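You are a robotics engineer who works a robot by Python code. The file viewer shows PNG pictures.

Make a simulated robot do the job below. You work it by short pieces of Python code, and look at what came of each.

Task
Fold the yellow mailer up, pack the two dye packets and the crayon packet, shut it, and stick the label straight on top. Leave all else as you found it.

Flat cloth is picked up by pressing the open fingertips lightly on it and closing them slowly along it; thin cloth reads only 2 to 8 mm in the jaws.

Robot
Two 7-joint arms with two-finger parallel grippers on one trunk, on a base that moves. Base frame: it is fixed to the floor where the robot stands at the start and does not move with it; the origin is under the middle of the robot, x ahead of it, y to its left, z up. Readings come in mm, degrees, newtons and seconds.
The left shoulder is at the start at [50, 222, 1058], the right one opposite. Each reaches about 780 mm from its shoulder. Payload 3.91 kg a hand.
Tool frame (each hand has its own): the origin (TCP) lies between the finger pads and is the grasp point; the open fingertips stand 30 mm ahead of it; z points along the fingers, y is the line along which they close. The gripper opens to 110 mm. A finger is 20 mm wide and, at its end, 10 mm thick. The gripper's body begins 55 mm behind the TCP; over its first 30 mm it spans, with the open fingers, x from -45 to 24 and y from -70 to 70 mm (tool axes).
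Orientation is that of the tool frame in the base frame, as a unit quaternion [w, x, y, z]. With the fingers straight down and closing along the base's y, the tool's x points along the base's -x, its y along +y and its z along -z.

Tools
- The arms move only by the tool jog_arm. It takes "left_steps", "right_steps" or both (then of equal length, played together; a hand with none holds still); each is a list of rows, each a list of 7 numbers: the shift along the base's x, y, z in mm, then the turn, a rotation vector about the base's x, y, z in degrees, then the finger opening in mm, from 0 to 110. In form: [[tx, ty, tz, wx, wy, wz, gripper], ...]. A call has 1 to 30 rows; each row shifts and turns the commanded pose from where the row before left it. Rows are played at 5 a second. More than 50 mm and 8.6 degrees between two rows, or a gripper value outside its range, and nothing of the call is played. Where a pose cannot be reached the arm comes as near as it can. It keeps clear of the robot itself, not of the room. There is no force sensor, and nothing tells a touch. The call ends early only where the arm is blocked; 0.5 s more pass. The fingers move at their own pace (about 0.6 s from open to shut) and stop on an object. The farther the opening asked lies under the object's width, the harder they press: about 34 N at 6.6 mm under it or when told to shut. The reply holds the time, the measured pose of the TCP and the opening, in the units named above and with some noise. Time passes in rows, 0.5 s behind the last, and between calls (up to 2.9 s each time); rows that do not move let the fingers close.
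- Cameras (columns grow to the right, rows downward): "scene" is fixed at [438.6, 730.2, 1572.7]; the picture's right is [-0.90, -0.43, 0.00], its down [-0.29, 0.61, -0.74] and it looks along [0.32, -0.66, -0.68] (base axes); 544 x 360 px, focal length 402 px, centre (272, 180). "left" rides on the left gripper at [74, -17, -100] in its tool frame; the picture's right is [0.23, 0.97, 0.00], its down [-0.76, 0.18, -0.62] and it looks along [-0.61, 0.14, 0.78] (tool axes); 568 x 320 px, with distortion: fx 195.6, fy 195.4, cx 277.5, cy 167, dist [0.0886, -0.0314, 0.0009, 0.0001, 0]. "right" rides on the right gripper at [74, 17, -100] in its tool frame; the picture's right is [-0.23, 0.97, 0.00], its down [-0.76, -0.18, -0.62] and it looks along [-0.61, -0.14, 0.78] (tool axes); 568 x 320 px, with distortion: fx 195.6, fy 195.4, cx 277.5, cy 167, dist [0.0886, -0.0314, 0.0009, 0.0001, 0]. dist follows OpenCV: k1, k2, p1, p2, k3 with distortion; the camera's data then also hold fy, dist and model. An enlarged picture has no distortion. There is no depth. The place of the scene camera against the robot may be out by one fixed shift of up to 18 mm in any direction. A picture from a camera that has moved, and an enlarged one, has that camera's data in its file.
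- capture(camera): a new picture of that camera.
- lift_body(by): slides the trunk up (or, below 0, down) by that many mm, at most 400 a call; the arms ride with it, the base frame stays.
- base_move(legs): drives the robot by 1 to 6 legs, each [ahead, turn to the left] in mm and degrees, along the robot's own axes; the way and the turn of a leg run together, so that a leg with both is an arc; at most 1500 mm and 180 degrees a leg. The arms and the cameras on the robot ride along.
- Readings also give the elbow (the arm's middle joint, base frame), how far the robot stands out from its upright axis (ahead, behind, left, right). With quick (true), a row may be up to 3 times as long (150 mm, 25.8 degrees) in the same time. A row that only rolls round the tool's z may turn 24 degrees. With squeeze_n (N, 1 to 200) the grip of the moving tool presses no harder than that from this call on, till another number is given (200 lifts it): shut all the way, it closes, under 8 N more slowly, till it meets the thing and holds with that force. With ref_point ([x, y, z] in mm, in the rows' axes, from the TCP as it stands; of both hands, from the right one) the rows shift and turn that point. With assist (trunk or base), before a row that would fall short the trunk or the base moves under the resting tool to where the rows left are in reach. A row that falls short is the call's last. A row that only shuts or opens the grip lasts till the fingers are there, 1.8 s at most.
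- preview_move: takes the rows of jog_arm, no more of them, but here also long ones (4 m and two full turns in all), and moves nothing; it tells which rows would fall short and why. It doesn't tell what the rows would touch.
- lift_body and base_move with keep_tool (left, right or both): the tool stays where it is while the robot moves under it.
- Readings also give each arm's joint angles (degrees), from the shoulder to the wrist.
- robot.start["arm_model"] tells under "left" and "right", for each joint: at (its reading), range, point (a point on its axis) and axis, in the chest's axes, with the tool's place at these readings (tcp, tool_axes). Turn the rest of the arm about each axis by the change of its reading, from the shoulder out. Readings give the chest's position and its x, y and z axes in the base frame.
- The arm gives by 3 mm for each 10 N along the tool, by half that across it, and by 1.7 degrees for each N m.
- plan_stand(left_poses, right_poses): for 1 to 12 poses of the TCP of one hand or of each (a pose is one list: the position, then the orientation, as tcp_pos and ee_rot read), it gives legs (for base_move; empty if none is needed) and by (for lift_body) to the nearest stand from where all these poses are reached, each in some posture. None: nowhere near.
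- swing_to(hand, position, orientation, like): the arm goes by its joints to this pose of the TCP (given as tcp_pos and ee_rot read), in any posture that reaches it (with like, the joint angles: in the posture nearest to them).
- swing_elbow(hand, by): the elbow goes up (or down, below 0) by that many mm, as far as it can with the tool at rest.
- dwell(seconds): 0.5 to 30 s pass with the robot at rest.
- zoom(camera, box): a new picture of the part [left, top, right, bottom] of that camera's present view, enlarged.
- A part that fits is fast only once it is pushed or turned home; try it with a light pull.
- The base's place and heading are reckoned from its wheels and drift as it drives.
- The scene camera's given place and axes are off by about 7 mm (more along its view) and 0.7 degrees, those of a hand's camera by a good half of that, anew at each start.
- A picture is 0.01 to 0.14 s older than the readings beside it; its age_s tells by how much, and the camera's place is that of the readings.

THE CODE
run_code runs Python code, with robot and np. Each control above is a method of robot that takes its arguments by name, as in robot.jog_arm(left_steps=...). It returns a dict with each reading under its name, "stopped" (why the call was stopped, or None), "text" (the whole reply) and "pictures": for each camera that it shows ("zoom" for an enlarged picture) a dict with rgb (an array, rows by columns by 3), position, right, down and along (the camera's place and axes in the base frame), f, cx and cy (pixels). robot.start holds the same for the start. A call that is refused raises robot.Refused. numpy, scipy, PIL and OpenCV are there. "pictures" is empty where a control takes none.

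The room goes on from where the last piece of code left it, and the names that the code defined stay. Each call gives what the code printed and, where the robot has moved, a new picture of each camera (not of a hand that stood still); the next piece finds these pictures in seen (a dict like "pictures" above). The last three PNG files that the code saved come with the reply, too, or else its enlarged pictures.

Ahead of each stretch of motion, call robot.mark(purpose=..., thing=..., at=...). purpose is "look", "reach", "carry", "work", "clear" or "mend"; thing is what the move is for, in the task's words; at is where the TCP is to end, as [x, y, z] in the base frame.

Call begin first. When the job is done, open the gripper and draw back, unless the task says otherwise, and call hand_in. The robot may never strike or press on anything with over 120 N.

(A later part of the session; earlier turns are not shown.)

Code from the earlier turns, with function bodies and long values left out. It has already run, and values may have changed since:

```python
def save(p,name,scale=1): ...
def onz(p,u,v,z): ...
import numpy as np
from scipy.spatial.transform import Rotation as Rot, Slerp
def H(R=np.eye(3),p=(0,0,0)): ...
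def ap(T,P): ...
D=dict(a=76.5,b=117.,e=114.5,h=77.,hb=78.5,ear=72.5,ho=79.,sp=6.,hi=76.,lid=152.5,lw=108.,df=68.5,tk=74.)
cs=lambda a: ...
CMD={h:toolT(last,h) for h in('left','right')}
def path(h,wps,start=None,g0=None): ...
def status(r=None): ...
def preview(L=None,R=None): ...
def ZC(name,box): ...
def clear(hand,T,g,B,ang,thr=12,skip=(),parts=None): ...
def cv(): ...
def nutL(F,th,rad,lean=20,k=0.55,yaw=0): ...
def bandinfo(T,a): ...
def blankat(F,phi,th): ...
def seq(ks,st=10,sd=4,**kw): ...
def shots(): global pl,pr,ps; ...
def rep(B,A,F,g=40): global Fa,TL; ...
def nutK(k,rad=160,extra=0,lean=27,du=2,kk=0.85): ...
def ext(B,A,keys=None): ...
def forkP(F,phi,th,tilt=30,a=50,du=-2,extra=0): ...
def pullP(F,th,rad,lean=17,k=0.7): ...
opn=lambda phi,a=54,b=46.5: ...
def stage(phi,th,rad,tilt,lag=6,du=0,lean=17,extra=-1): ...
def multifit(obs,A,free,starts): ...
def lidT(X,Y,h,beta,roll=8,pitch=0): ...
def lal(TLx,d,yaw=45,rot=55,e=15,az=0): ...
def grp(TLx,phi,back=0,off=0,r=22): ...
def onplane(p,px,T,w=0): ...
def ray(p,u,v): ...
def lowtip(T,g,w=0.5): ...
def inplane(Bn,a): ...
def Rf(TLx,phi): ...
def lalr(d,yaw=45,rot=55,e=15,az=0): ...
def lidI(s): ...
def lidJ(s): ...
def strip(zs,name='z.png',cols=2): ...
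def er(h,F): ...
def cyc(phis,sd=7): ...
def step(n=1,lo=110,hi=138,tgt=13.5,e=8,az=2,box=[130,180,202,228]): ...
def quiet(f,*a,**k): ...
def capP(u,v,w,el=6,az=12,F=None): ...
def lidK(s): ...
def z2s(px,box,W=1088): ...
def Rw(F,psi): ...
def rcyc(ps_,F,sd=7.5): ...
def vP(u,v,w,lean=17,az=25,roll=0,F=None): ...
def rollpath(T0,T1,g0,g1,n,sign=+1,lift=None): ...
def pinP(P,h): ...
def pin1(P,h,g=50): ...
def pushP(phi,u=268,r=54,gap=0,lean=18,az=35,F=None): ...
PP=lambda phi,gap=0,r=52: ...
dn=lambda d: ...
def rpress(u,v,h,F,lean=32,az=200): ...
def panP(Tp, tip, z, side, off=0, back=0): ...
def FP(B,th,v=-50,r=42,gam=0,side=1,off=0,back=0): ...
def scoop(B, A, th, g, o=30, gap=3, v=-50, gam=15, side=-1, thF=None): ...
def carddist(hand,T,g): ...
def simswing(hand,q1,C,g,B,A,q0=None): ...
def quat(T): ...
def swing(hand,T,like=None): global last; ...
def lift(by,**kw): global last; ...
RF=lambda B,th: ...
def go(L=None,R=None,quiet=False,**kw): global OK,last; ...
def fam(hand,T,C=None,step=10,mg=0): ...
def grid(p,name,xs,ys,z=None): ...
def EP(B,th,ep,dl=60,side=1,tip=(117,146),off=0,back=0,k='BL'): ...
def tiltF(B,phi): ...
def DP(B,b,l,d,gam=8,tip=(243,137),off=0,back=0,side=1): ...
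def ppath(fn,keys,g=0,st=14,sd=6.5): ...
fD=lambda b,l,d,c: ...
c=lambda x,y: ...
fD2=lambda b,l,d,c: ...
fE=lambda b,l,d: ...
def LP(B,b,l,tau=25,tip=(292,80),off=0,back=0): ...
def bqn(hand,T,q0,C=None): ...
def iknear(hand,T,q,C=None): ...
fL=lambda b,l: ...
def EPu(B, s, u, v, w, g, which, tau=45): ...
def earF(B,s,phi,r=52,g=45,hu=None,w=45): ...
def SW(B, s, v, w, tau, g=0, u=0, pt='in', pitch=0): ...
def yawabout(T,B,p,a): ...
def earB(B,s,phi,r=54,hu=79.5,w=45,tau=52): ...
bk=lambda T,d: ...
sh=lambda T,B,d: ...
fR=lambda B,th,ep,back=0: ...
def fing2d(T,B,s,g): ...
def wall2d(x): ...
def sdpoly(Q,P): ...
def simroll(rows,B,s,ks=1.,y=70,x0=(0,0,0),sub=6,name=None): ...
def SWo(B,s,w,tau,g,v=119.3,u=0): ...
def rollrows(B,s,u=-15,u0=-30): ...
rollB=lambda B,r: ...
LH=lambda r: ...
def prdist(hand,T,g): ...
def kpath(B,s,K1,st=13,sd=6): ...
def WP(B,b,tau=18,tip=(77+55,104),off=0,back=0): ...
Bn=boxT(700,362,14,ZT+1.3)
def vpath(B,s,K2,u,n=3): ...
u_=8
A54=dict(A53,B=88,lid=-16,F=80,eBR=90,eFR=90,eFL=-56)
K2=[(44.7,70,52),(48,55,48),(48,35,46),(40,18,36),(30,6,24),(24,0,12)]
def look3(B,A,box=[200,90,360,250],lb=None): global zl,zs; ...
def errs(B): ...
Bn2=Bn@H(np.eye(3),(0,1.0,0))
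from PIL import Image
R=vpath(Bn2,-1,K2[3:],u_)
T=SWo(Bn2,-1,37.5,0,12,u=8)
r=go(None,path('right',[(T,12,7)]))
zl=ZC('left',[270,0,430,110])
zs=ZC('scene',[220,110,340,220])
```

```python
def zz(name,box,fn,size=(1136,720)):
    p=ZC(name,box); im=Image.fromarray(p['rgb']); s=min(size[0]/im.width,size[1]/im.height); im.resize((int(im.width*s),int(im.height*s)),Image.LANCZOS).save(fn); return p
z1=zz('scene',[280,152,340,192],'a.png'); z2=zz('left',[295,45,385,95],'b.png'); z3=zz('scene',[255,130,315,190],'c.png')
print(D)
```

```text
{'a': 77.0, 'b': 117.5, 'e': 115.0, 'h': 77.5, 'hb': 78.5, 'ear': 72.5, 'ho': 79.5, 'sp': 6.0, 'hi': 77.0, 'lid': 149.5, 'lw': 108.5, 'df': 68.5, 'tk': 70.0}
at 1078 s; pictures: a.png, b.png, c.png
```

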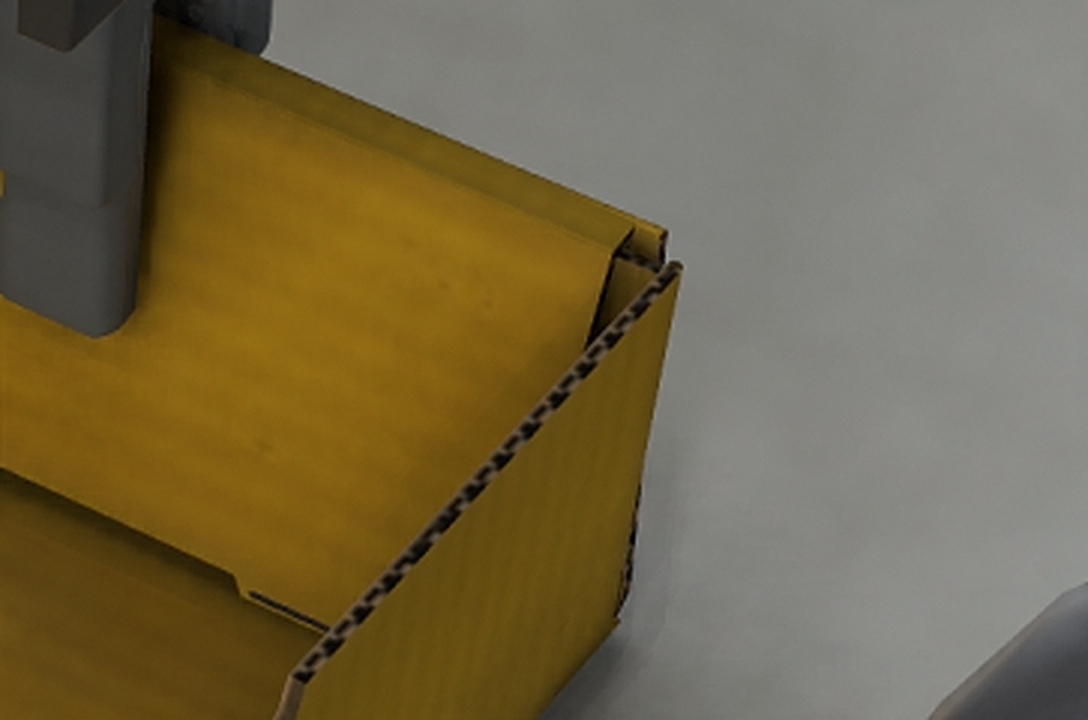

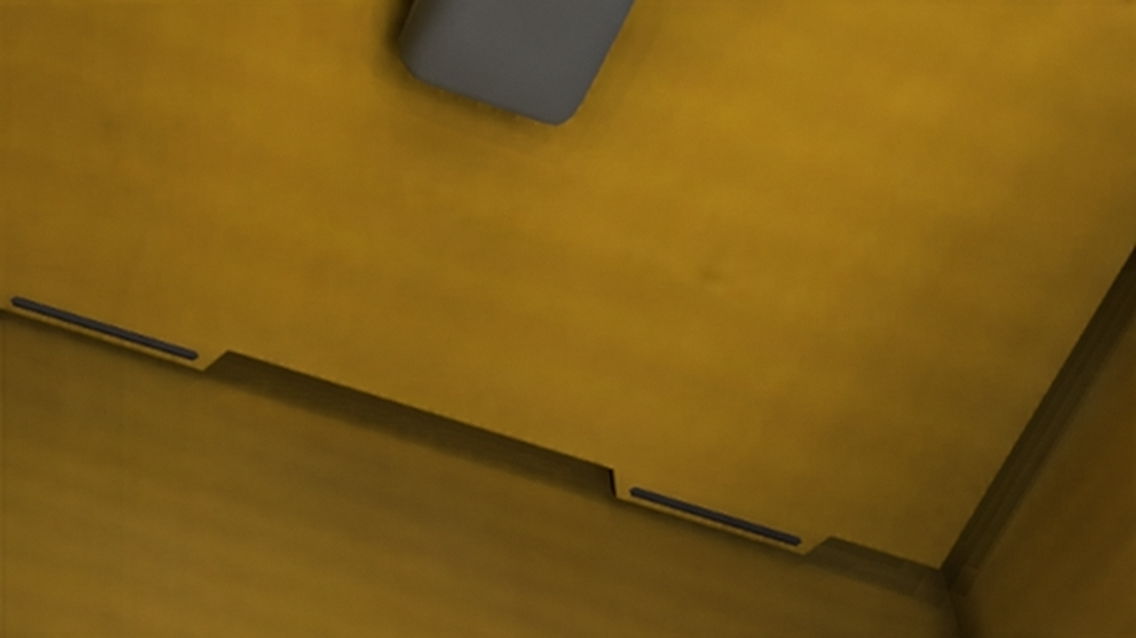

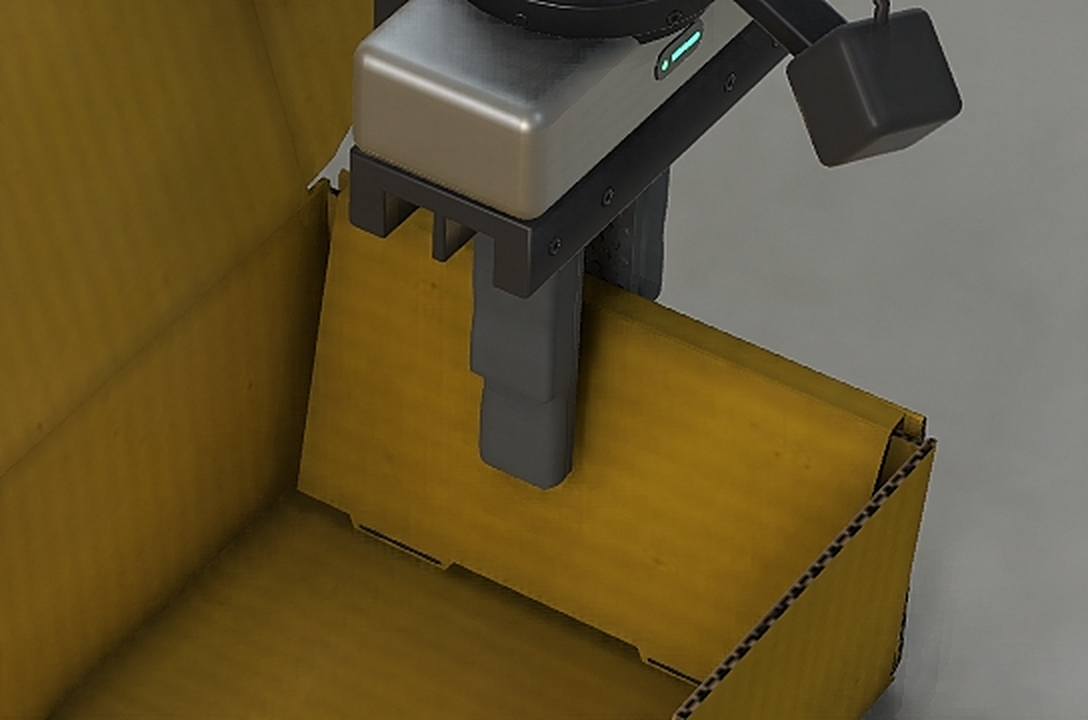

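```python
def SWt(B,s,w,tau,g,u=8,vtop=119.3):
    # tau<=0: outer pad touches the top of the outer wall; w = height of the inner fingertip
    vo=vtop+(79-w)*np.tan(np.radians(-tau)) if tau<0 else vtop
    return SW(B,s,vo-g*cs(tau),w,tau,g,u,'inpad')
def tpath(B,s,K,u=8,n=2):
    out=[]
    for a,b in zip(K[:-1],K[1:]):
        m=b[3] if len(b)>3 else n
        for k in range(1,m+1):
            p=np.array(a[:3],float)+(np.array(b[:3],float)-np.array(a[:3],float))*k/m; out.append((SWt(B,s,*p,u=u),p[2]))
    return out
K3=[(37.5,0,12),(37.5,-2,34,2),(11,-8,41,3),(11.5,-8,30,2),(14,-7,19,3)]
R=tpath(Bn2,-1,K3)
A55=dict(A54,F=88,oR=90,iR=165)
for T,g in R[::2]+R[-1:]: print(np.round(ap(np.linalg.inv(Bn2),T[:3,3]),1),g,clear('right',T,g,Bn2,A55,skip=('iR','oR','eFR','eBR')))
print(preview(None,R))
```

```text
[   8.  -108.    67.7] 23.0 [('f-', 'sR', 2)]
[   8.  -102.6   59.9] 36.333333333333336 [('f-', 'sR', 3)]
[   8.  -104.4   43.6] 41.0 [('f+', 'base', 10), ('f+', 'table', 11), ('f-', 'sR', 3)]
[   8.  -109.8   43.3] 30.0 [('f+', 'base', 10), ('f+', 'table', 11), ('f-', 'sR', 2)]
[   8.  -112.7   44.4] 22.666666666666668 [('f+', 'base', 12), ('f-', 'sR', 3)]
[   8.  -114.2   44.9] 19.0 [('f+', 'sR', 11), ('f-', 'sR', 3)]
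preview 10 rows: every row is in reach
None
at 1078 s; pictures: scene
```

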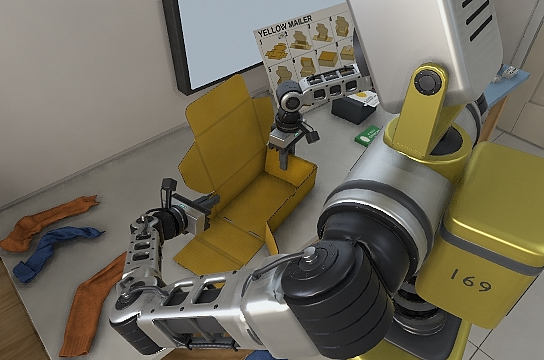

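```python
robot.mark(purpose='work',thing='yellow mailer: press right inner wall out against the ears',at=[float(x) for x in R[-1][0][:3,3]])
r=go(None,R); errs(Bn)
def lookR():
    global z1,z2
    shots(); z2=zz('left',[270,0,430,110],'l.png'); z1=zz('scene',[240,120,345,200],'s.png')
lookR()
```

```text
left tcp [884.5 189.7 867.1] err [ 1.5 -1.2  1.8] rot err [-0.2  0.2  0.2] grip 2.6 q [54.4, 16.7, -85.2, 55.1, -28.7, 46.5, -103.6]
right tcp [777.3 -40.2 851.3] err [0.4 1.7 3.7] rot err [ 1.5 -0.4  0.1] grip 20.0 q [53.9, 57.2, -77.3, 101.4, 63.4, -80.2, 47.1]
t 1079.9 chest [408.2, 302.0, 1216.1] stopped None
L (array([ 1.7, -1. ,  1.8]), array([-0.2,  0.1,  0.2]), 2.6) R (array([0.1, 1.8, 3.7]), array([ 1.5, -0.2,  0.1]), 20.0)
at 1080 s; pictures: scene, right, r.png, l.png, s.png
```

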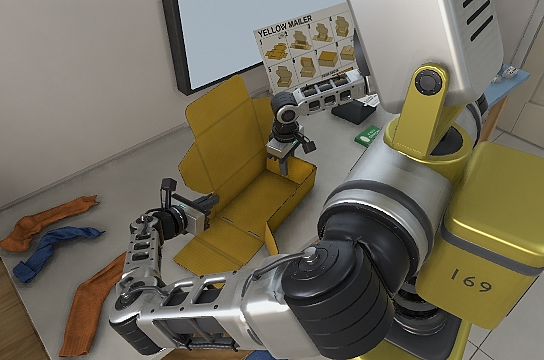

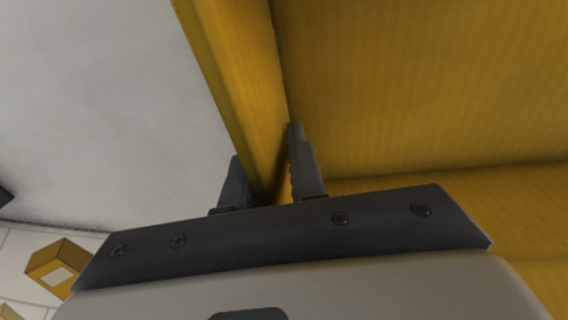

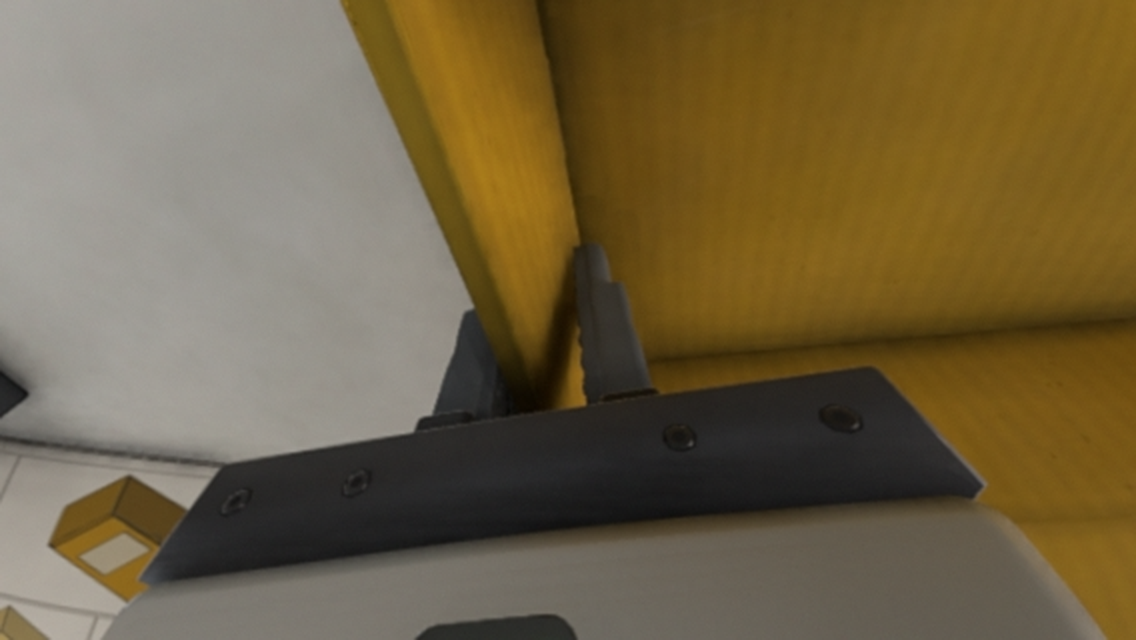

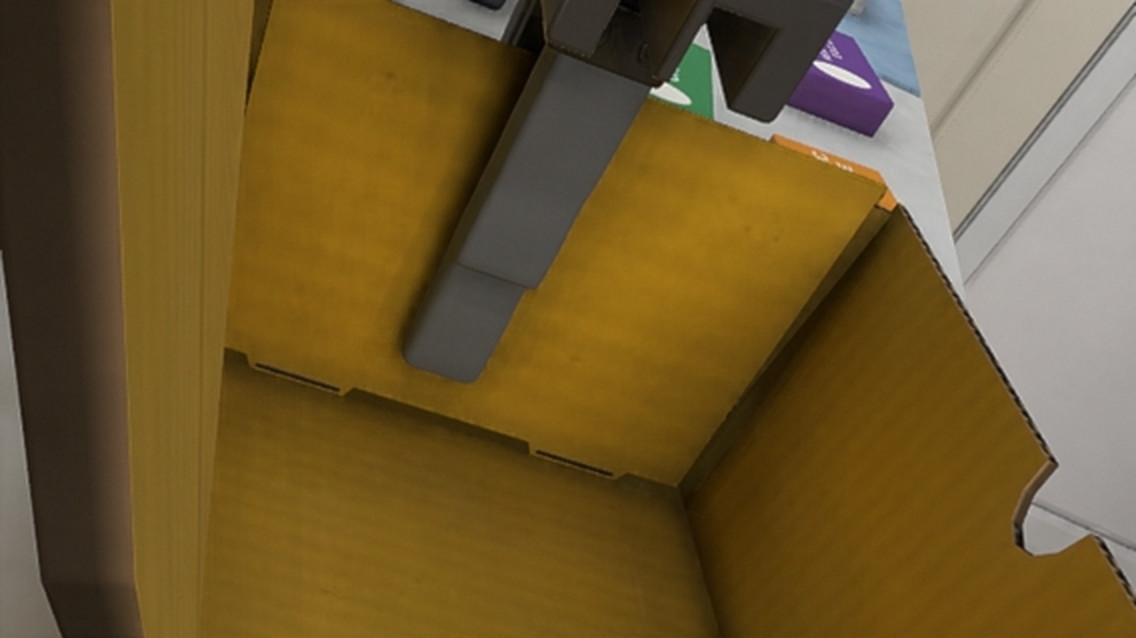

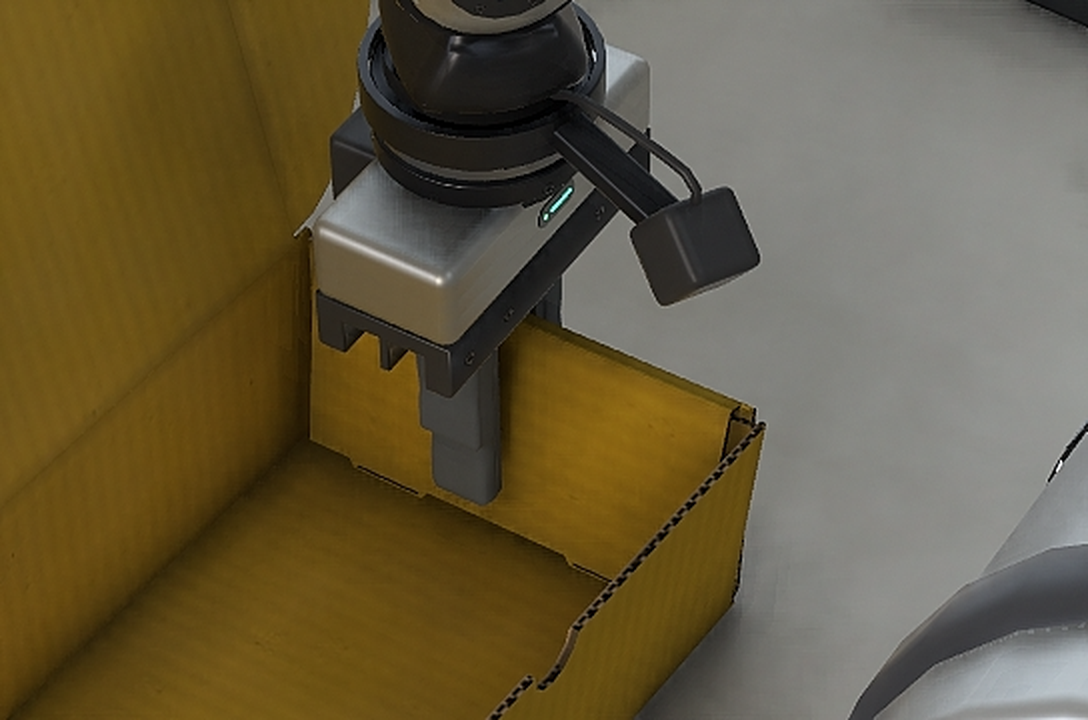

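```python
def onB(p,px,B,w=0,axis=2):
    o=np.array(p['position'],float); P=onz(p,px,0.0) if False else None
    d=np.array(p['along'])+np.array(p['right'])*(px[0]-p['cx'])/p['f']+np.array(p['down'])*(px[1]-p['cy'])/p['f']
    Bi=np.linalg.inv(B); o=ap(Bi,o); d=Bi[:3,:3]@d; return o+d*(w-o[axis])/d[axis]
print(z2['rgb'].shape,z1['rgb'].shape)
k=z2['rgb'].shape[1]/1136
for px in [(250,366),(343,396),(530,453),(616,479),(690,493)]: print(np.round(onB(z2,np.array(px)*k,Bn2,1.3),1))
k=z1['rgb'].shape[1]/1088
for px in [(355,468),(422,498),(570,565)]: print(np.round(onB(z1,np.array(px)*k,Bn2,1.3),1))
print(np.round(onB(z1,np.array((734,603))*k,Bn2,0),1))
```

```text
(319, 568, 3) (360, 544, 3)
[ 55.7 -96.9   1.3]
[ 30.1 -96.3   1.3]
[-23.8 -96.7   1.3]
[-49.6 -97.    1.3]
[ -73.3 -101.5    1.3]
[  53.  -101.     1.3]
[  27.4 -101.1    1.3]
[ -27.7 -101.     1.3]
[ -77.6 -116.     0. ]
at 1080 s; pictures: none, as the robot has not moved
```

```python
R=tpath(Bn2,-1,[(14,-7,19),(19,-6,15,1),(20,-3,10,2),(19,0,4,2)])+[(SWt(Bn2,-1,19,0,4),4)]
R=[(T if g>=8.5 else SWt(Bn2,-1,19.3,0 if i>3 else -1.5,8.5),g) for i,(T,g) in enumerate(R)]
r=go(None,R); errs(Bn); print([l for l in r['text'].split('\n') if 'click' in l.lower()]); print(r['text'][:300])
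lookR()
```

```text
left tcp [884.2 189.2 867.1] err [ 1.2 -1.7  1.8] rot err [-0.1  0.1  0.1] grip 2.6 q [54.3, 16.7, -85.2, 55.0, -28.6, 46.7, -103.7]
right tcp [775.9 -43.9 851.8] err [-0.9 -1.1 -0.1] rot err [-0.5 -0.1 -0.4] grip 9.0 q [52.5, 59.8, -75.3, 101.2, 67.8, -76.0, 43.5]
t 1081.2 chest [408.5, 301.5, 1216.1] stopped None
L (array([ 1.4, -1.5,  1.8]), array([-0.2,  0.1,  0.1]), 2.6) R (array([-0.7, -1.2, -0.1]), array([-0.4, -0.1, -0.4]), 9.0)
[]
t: 1081.2
left_tcp_pos: [884.2, 189.2, 867.1]
left_ee_rot: [-0.455, -0.537, 0.604, -0.374]
left_gripper_width: 2.6
left_joint angles: [54.3, 16.7, -85.2, 55.0, -28.6, 46.7, -103.7]
left_elbow: [729.4, 558.3, 1044.7]
right_tcp_pos: [775.9, -43.9, 851.8]
right_ee_rot: [0.001, 0.076, 0.997, -0.004]
rig
at 1081 s; pictures: scene, right, r.png, l.png, s.png
```

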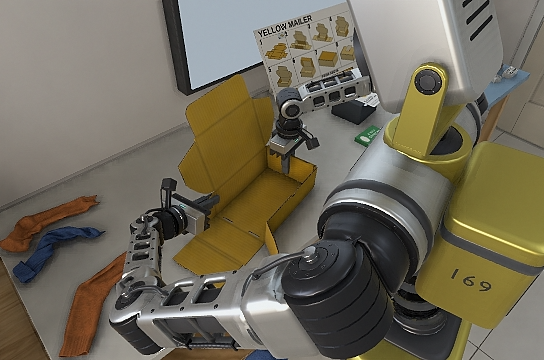

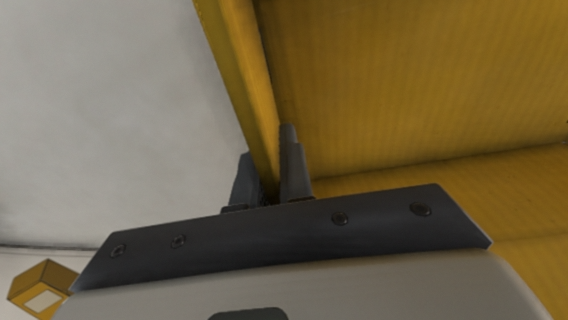

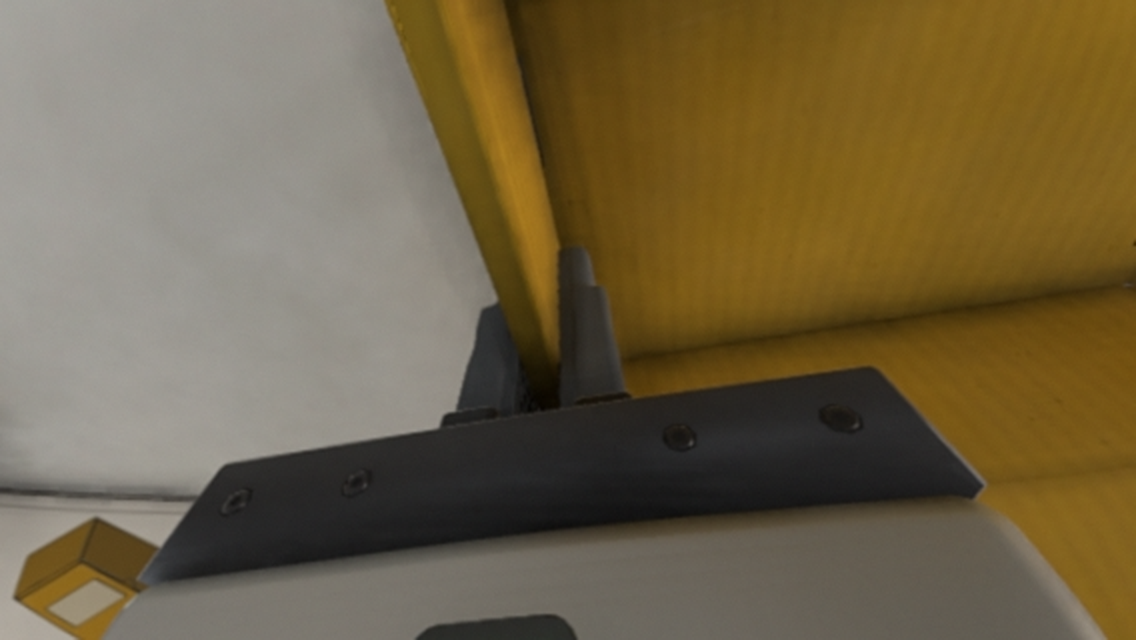

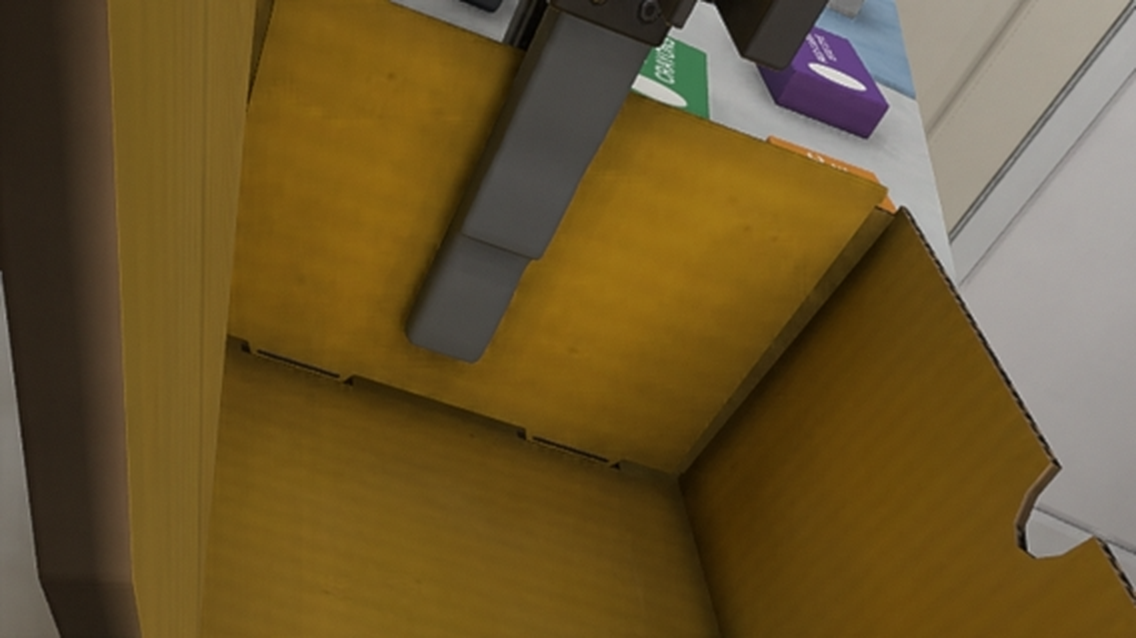

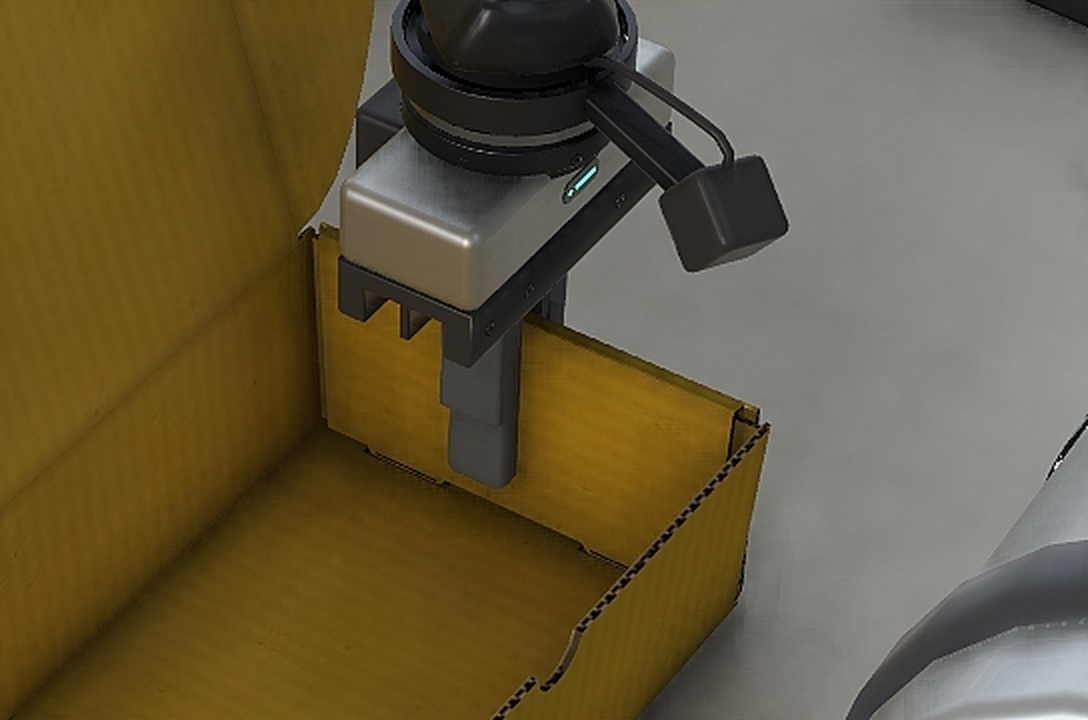

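```python
robot.mark(purpose='work',thing='yellow mailer: press the right inner wall down until its tabs click',at=[float(x) for x in SWt(Bn2,-1,8,0,8.5,vtop=120)[:3,3]])
T=SWt(Bn2,-1,3,0,8.5,vtop=120.3)
R=path('right',[(T,0,4)],g0=0)
r=go(None,R,squeeze_n=15); errs(Bn); print([l for l in r['text'].split('\n') if 'click' in l.lower()])
lookR()
```

```text
left tcp [885.8 191.4 866. ] err [2.8 0.5 0.7] rot err [-0.2  0.1  0.2] grip 2.6 q [54.3, 16.6, -85.2, 55.0, -28.7, 46.5, -103.7]
right tcp [777.2 -45.4 844. ] err [ 0.5 -1.6  8.4] rot err [-0.1 -0.4  0.1] grip 9.7 q [51.6, 59.3, -75.3, 99.6, 67.5, -74.5, 42.5]
t 1082.6 chest [408.6, 302.6, 1216.5] stopped None
L (array([2.7, 0.9, 0.7]), array([-0.2,  0. ,  0.2]), 2.6) R (array([ 0.8, -1.5,  8.4]), array([-0.1, -0.5,  0.1]), 9.7)
[]
at 1083 s; pictures: scene, right, r.png, l.png, s.png
```

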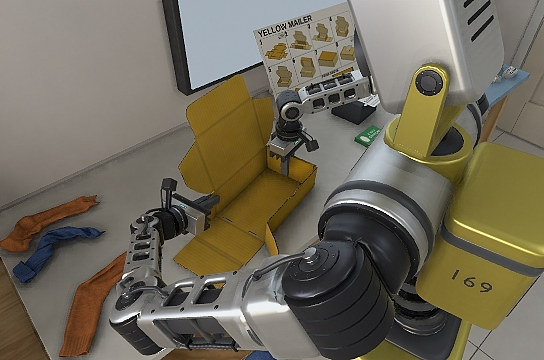

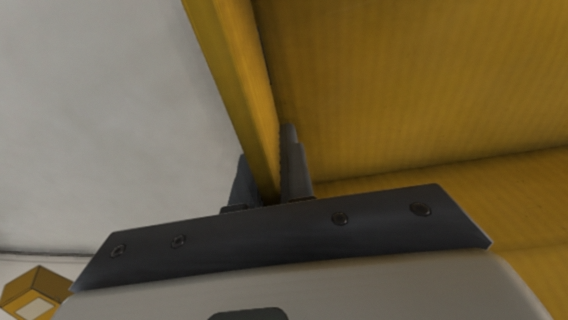

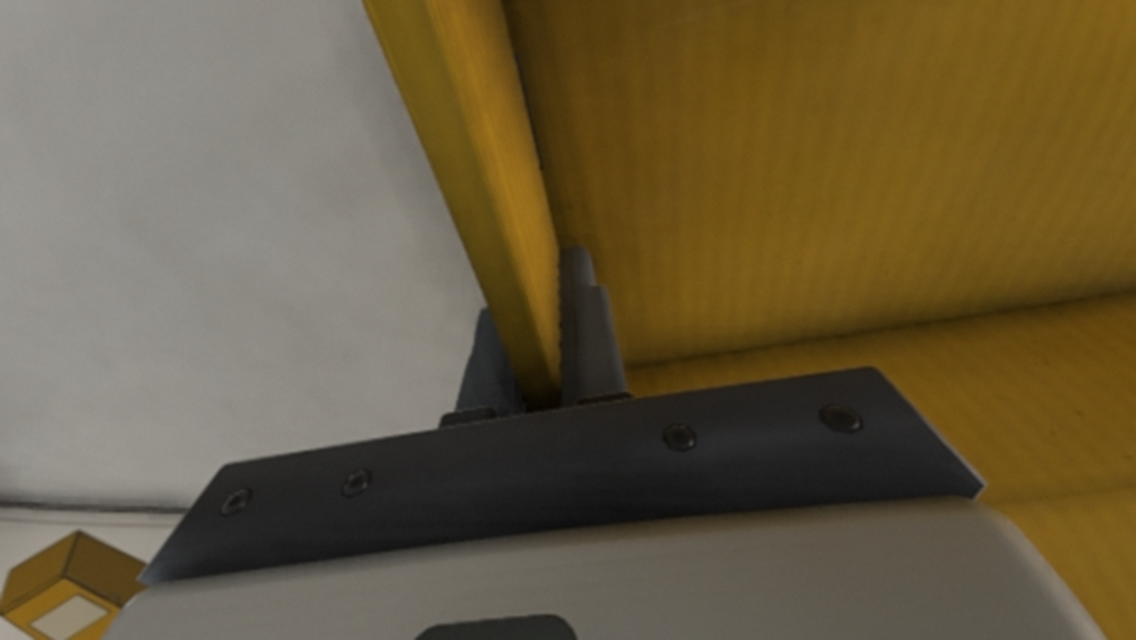

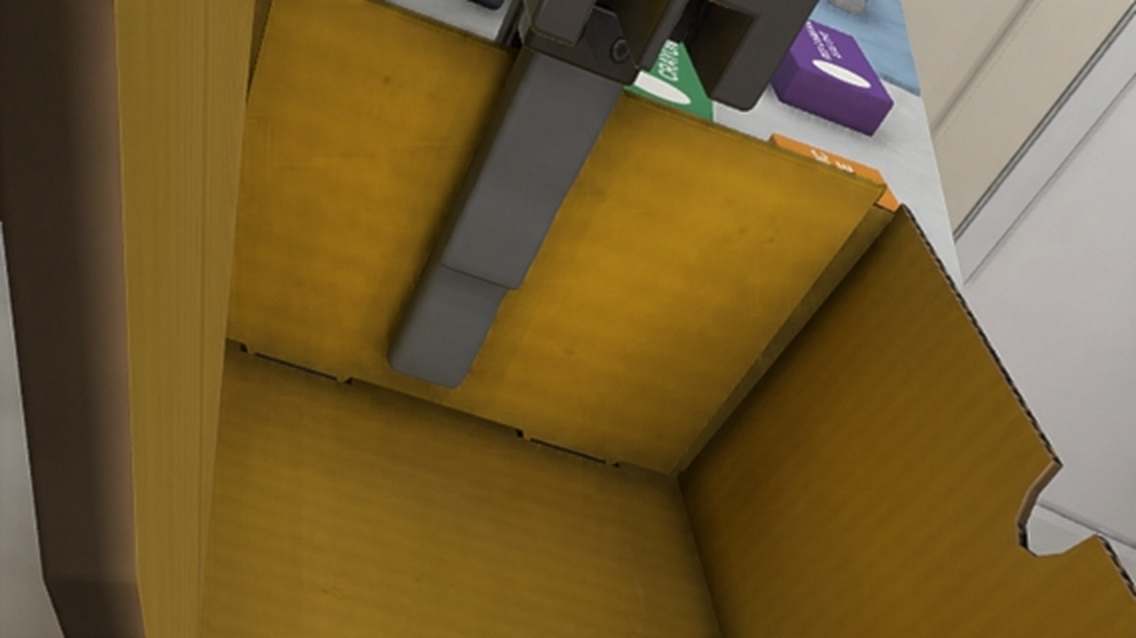

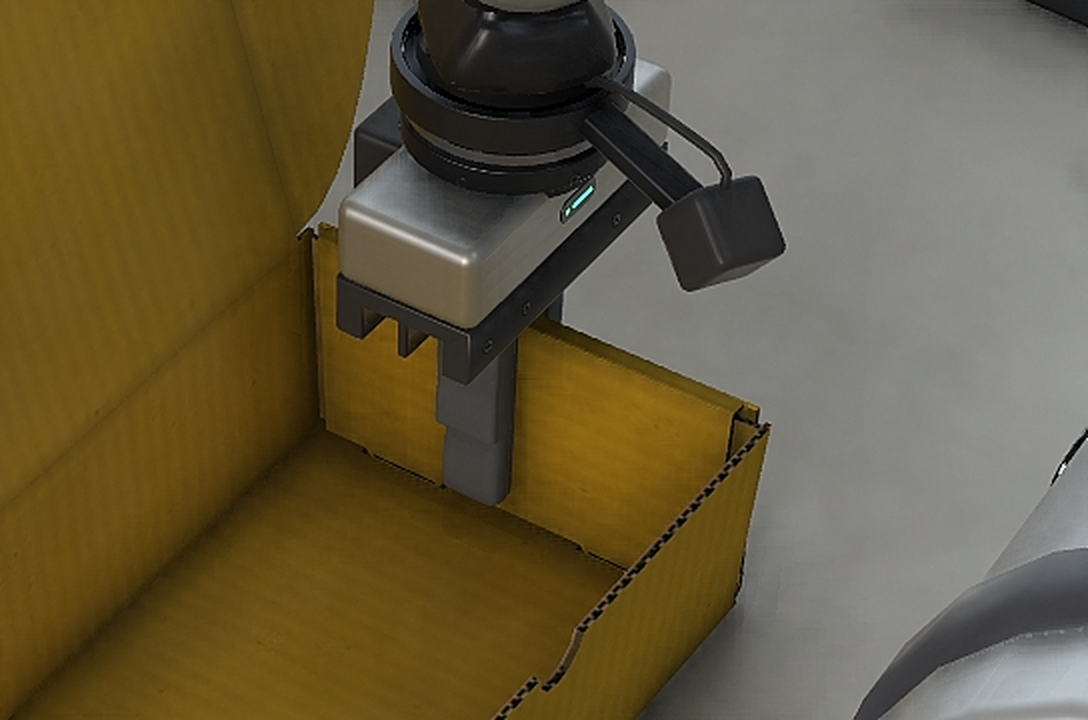

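```python
z2=zz('left',[295,40,375,85],'b.png'); z3=zz('scene',[268,152,310,182],'c.png'); z1=zz('scene',[290,150,330,177],'a.png')
print(r['text'])
```

```text
t: 1082.6
left_tcp_pos: [885.8, 191.4, 866.0]
left_ee_rot: [-0.454, -0.537, 0.603, -0.375]
left_gripper_width: 2.6
left_joint angles: [54.3, 16.6, -85.2, 55.0, -28.7, 46.5, -103.7]
left_elbow: [730.0, 554.8, 1049.6]
right_tcp_pos: [777.2, -45.4, 844.0]
right_ee_rot: [0.004, 0.072, 0.997, -0.001]
right_gripper_width: 9.7
right_joint angles: [51.6, 59.3, -75.3, 99.6, 67.5, -74.5, 42.5]
right_elbow: [536.4, -184.7, 1114.1]
right joints allow a turn about the tool's z of: [130.0, -220.0]
trunk travel left (down, up): [-457.0, 25.0]
robot x, y, heading: [404.3, 305.1, -6.8]
stands out: [544.0, 293.0, 354.0, 534.0]
chest position: [408.6, 302.6, 1216.5]
chest axes: [[0.9931, -0.1177, 0.0015], [0.1177, 0.9931, -0.0008], [-0.0014, 0.001, 1.0]]
at 1083 s; pictures: b.png, c.png, a.png
```

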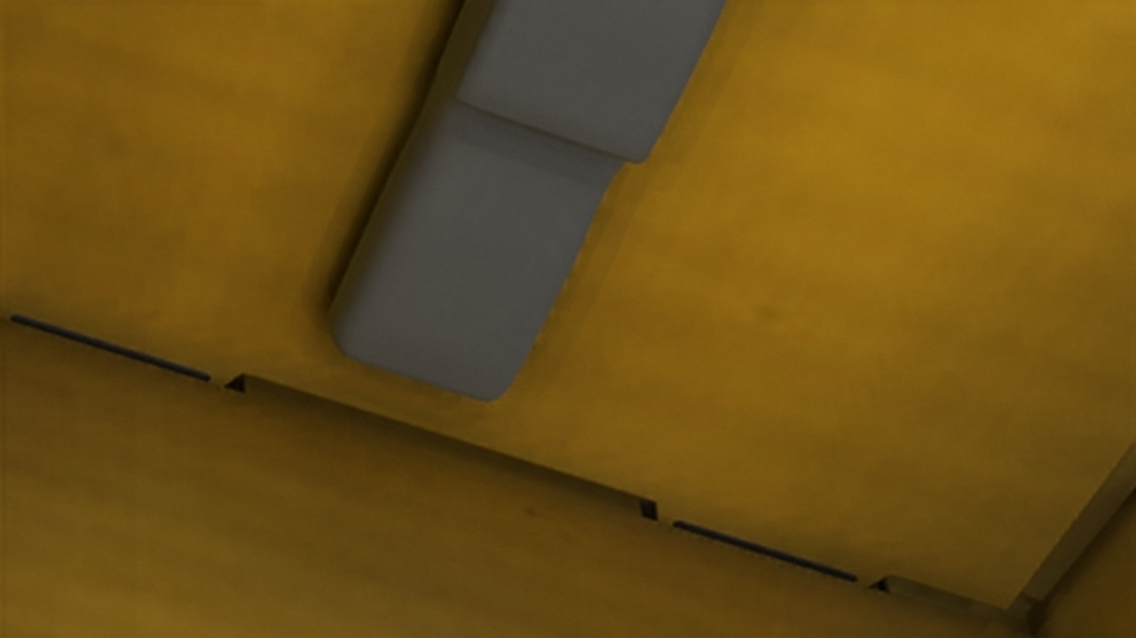

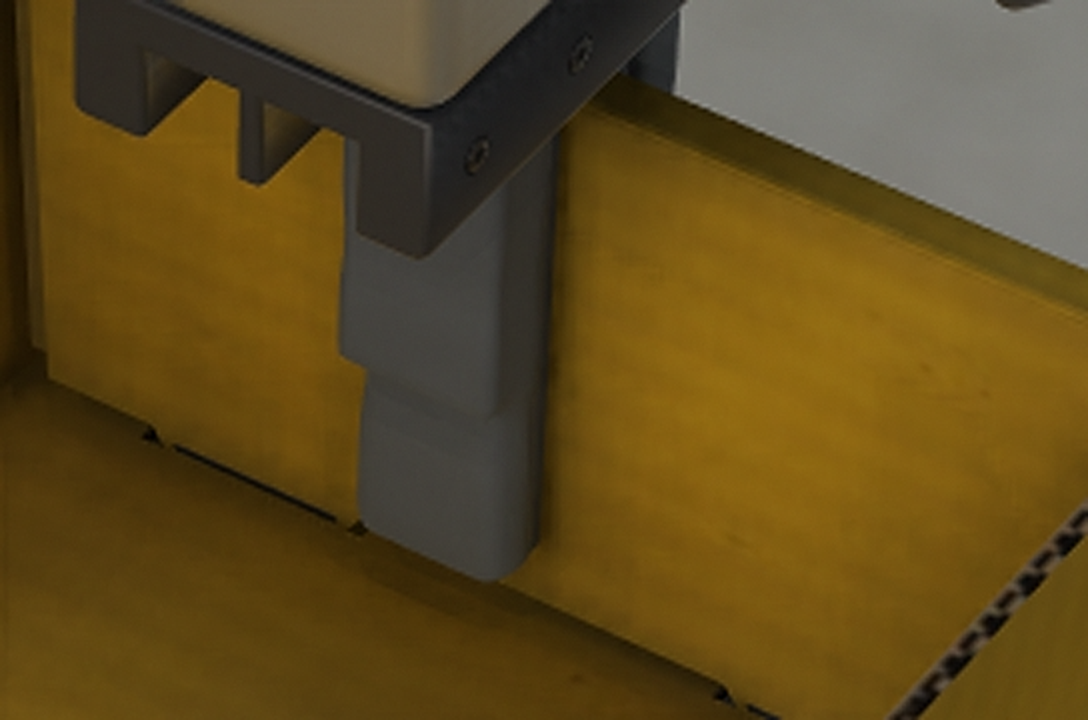

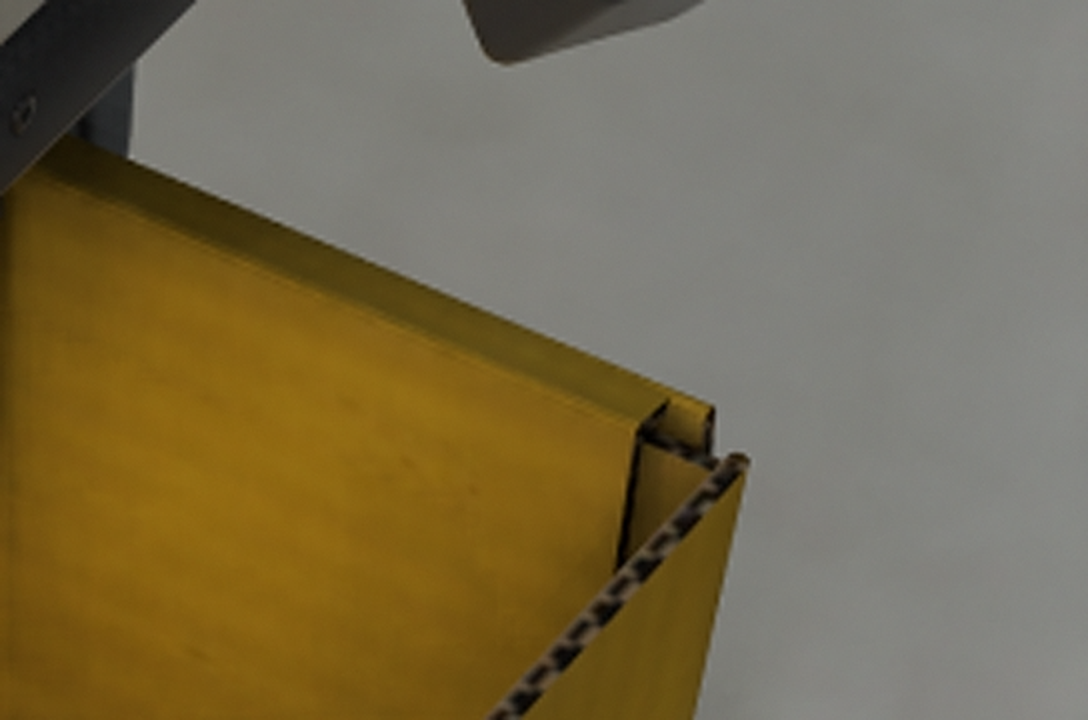

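```python
T=SWt(Bn2,-1,-5,0,8.5,vtop=121.3)
R=[(CMD['right'],0)]*2+path('right',[(T,0,3)],g0=0)
r=go(None,R,squeeze_n=200); errs(Bn)
z2=zz('left',[295,40,375,85],'b.png'); z3=zz('scene',[268,152,310,182],'c.png'); z1=zz('scene',[290,150,330,177],'a.png')
```

```text
left tcp [885.4 191.5 866.1] err [2.4 0.6 0.8] rot err [-0.1 -0.2  0.5] grip 2.6 q [54.3, 16.5, -85.2, 54.7, -28.7, 46.5, -103.9]
right tcp [778.1 -45.  843.1] err [ 1.6 -0.2 15.5] rot err [-0.4 -0.4 -0.2] grip 9.3 q [51.5, 58.9, -75.3, 99.2, 67.1, -74.7, 42.7]
t 1083.8 chest [406.3, 304.0, 1217.0] stopped None
L (array([2.3, 0.9, 0.8]), array([-0.1, -0.2,  0.5]), 2.6) R (array([ 1.6, -0. , 15.5]), array([-0.3, -0.5, -0.2]), 9.3)
at 1084 s; pictures: scene, b.png, c.png, a.png
```

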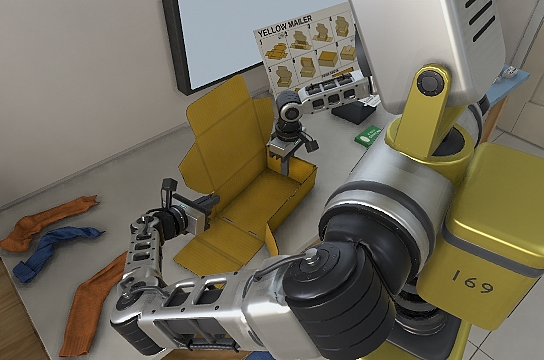

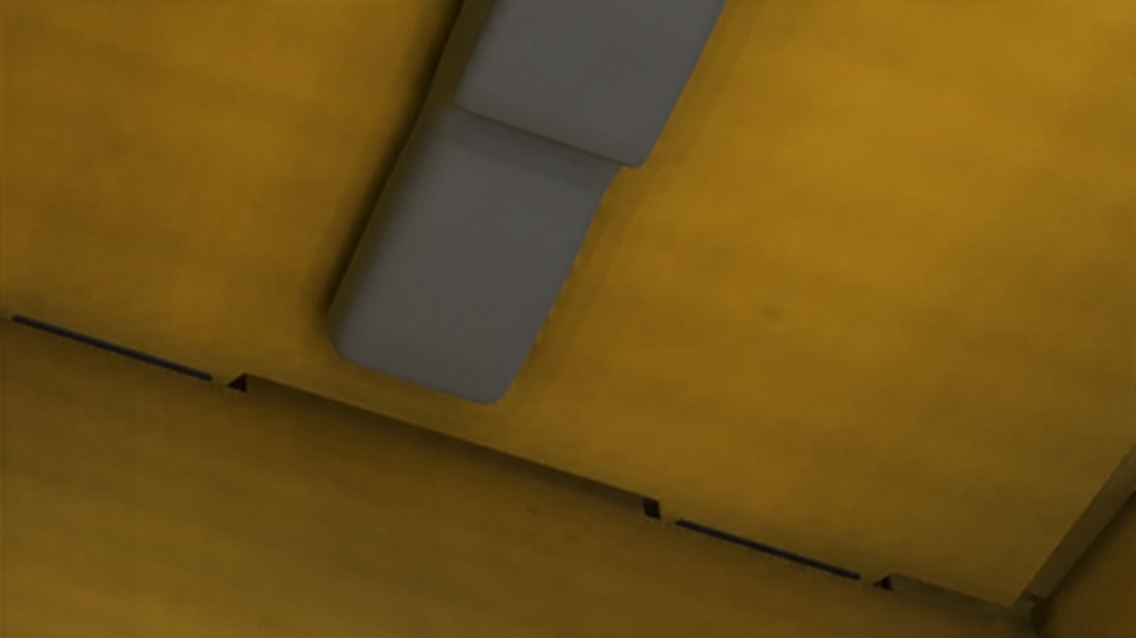

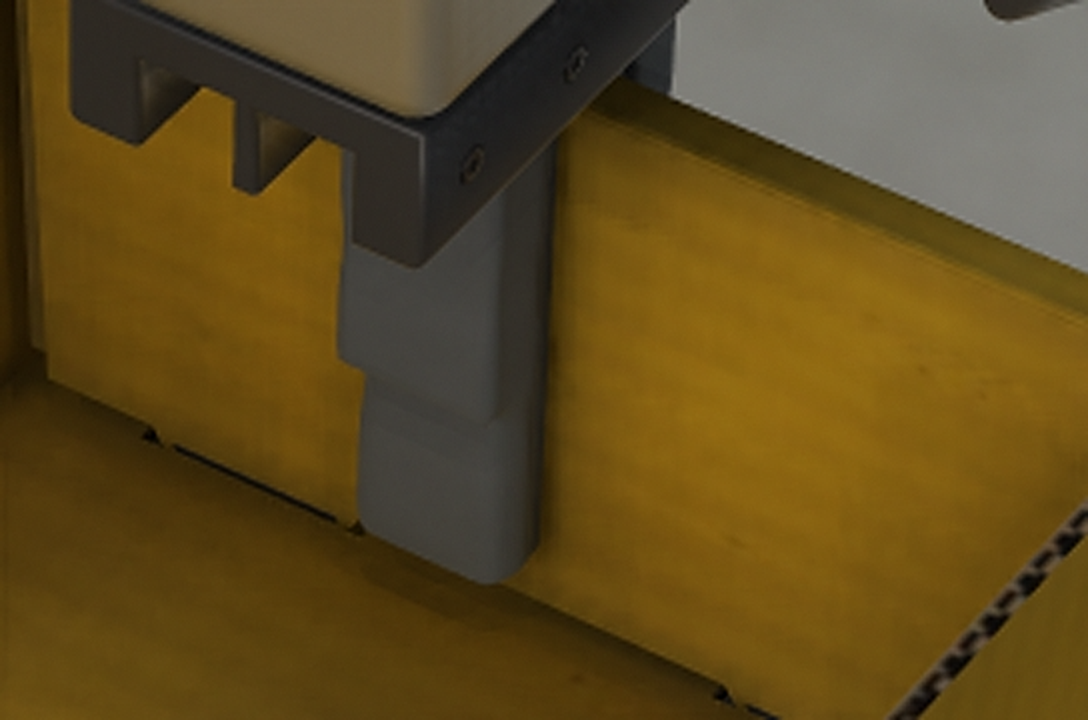

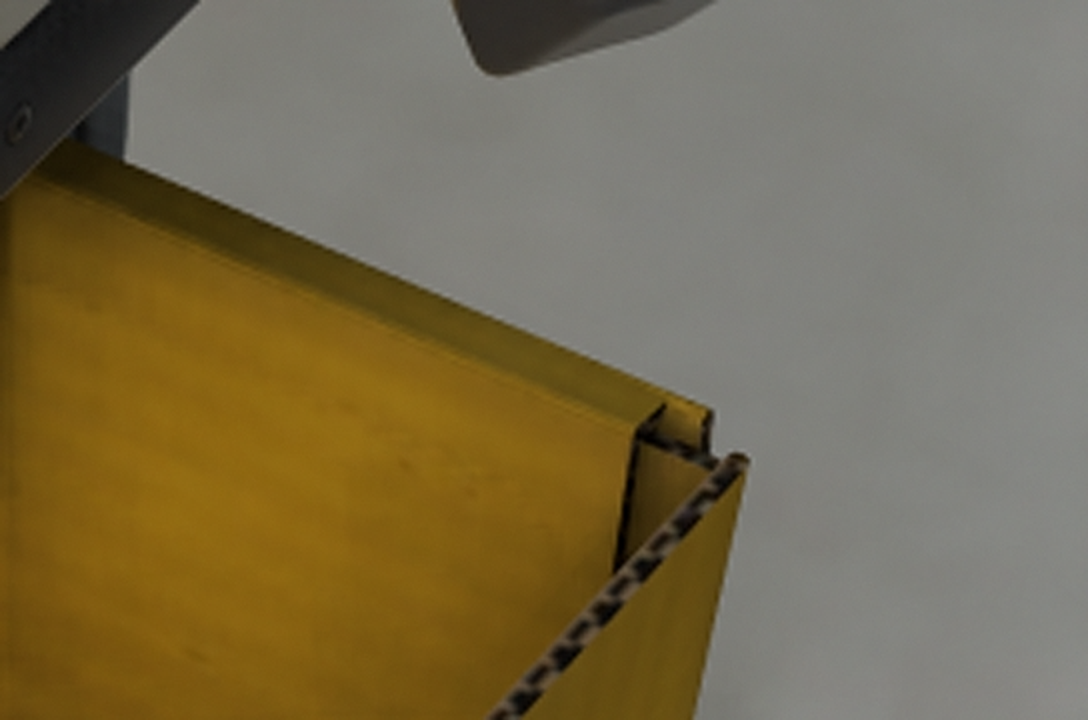

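```python
def rotB(T,B,axis,deg,pt):
    Rm=Rot.from_rotvec(np.radians(deg)*np.array(axis,float)).as_matrix(); p=np.array(pt,float)
    return B@H(Rm,p-Rm@p)@np.linalg.inv(B)@T
T0=CMD['right']; T=rotB(sh(T0,Bn2,[0,0,4]),Bn2,[1,0,0],-3,[0,-117,70])
print(np.round(ap(np.linalg.inv(Bn2)@T0,np.array([0,0,30.])),1),np.round(ap(np.linalg.inv(Bn2)@T,np.array([0,0,30.])),1))
r=go(None,path('right',[(T,0,3,1.5)])); errs(Bn)
z2=zz('left',[295,40,375,85],'b.png'); z3=zz('scene',[268,152,310,182],'c.png')
```

```text
[   8. -117.   -5.] [   8.  -120.8   -0.9]
left tcp [885.4 191.5 866. ] err [2.4 0.6 0.7] rot err [-0.2 -0.1  0.4] grip 2.6 q [54.3, 16.6, -85.2, 55.1, -28.8, 46.4, -103.7]
right tcp [778.2 -45.1 842.9] err [ 2.   1.8 11.2] rot err [ 1.9 -1.  -0. ] grip 9.3 q [53.2, 59.1, -77.6, 99.7, 67.1, -74.3, 43.6]
t 1084.6 chest [407.4, 302.5, 1217.2] stopped None
L (array([2.3, 0.9, 0.7]), array([-0.2, -0.1,  0.4]), 2.6) R (array([ 1.7,  2. , 11.2]), array([ 2. , -0.8, -0. ]), 9.3)
at 1085 s; pictures: scene, b.png, c.png
```

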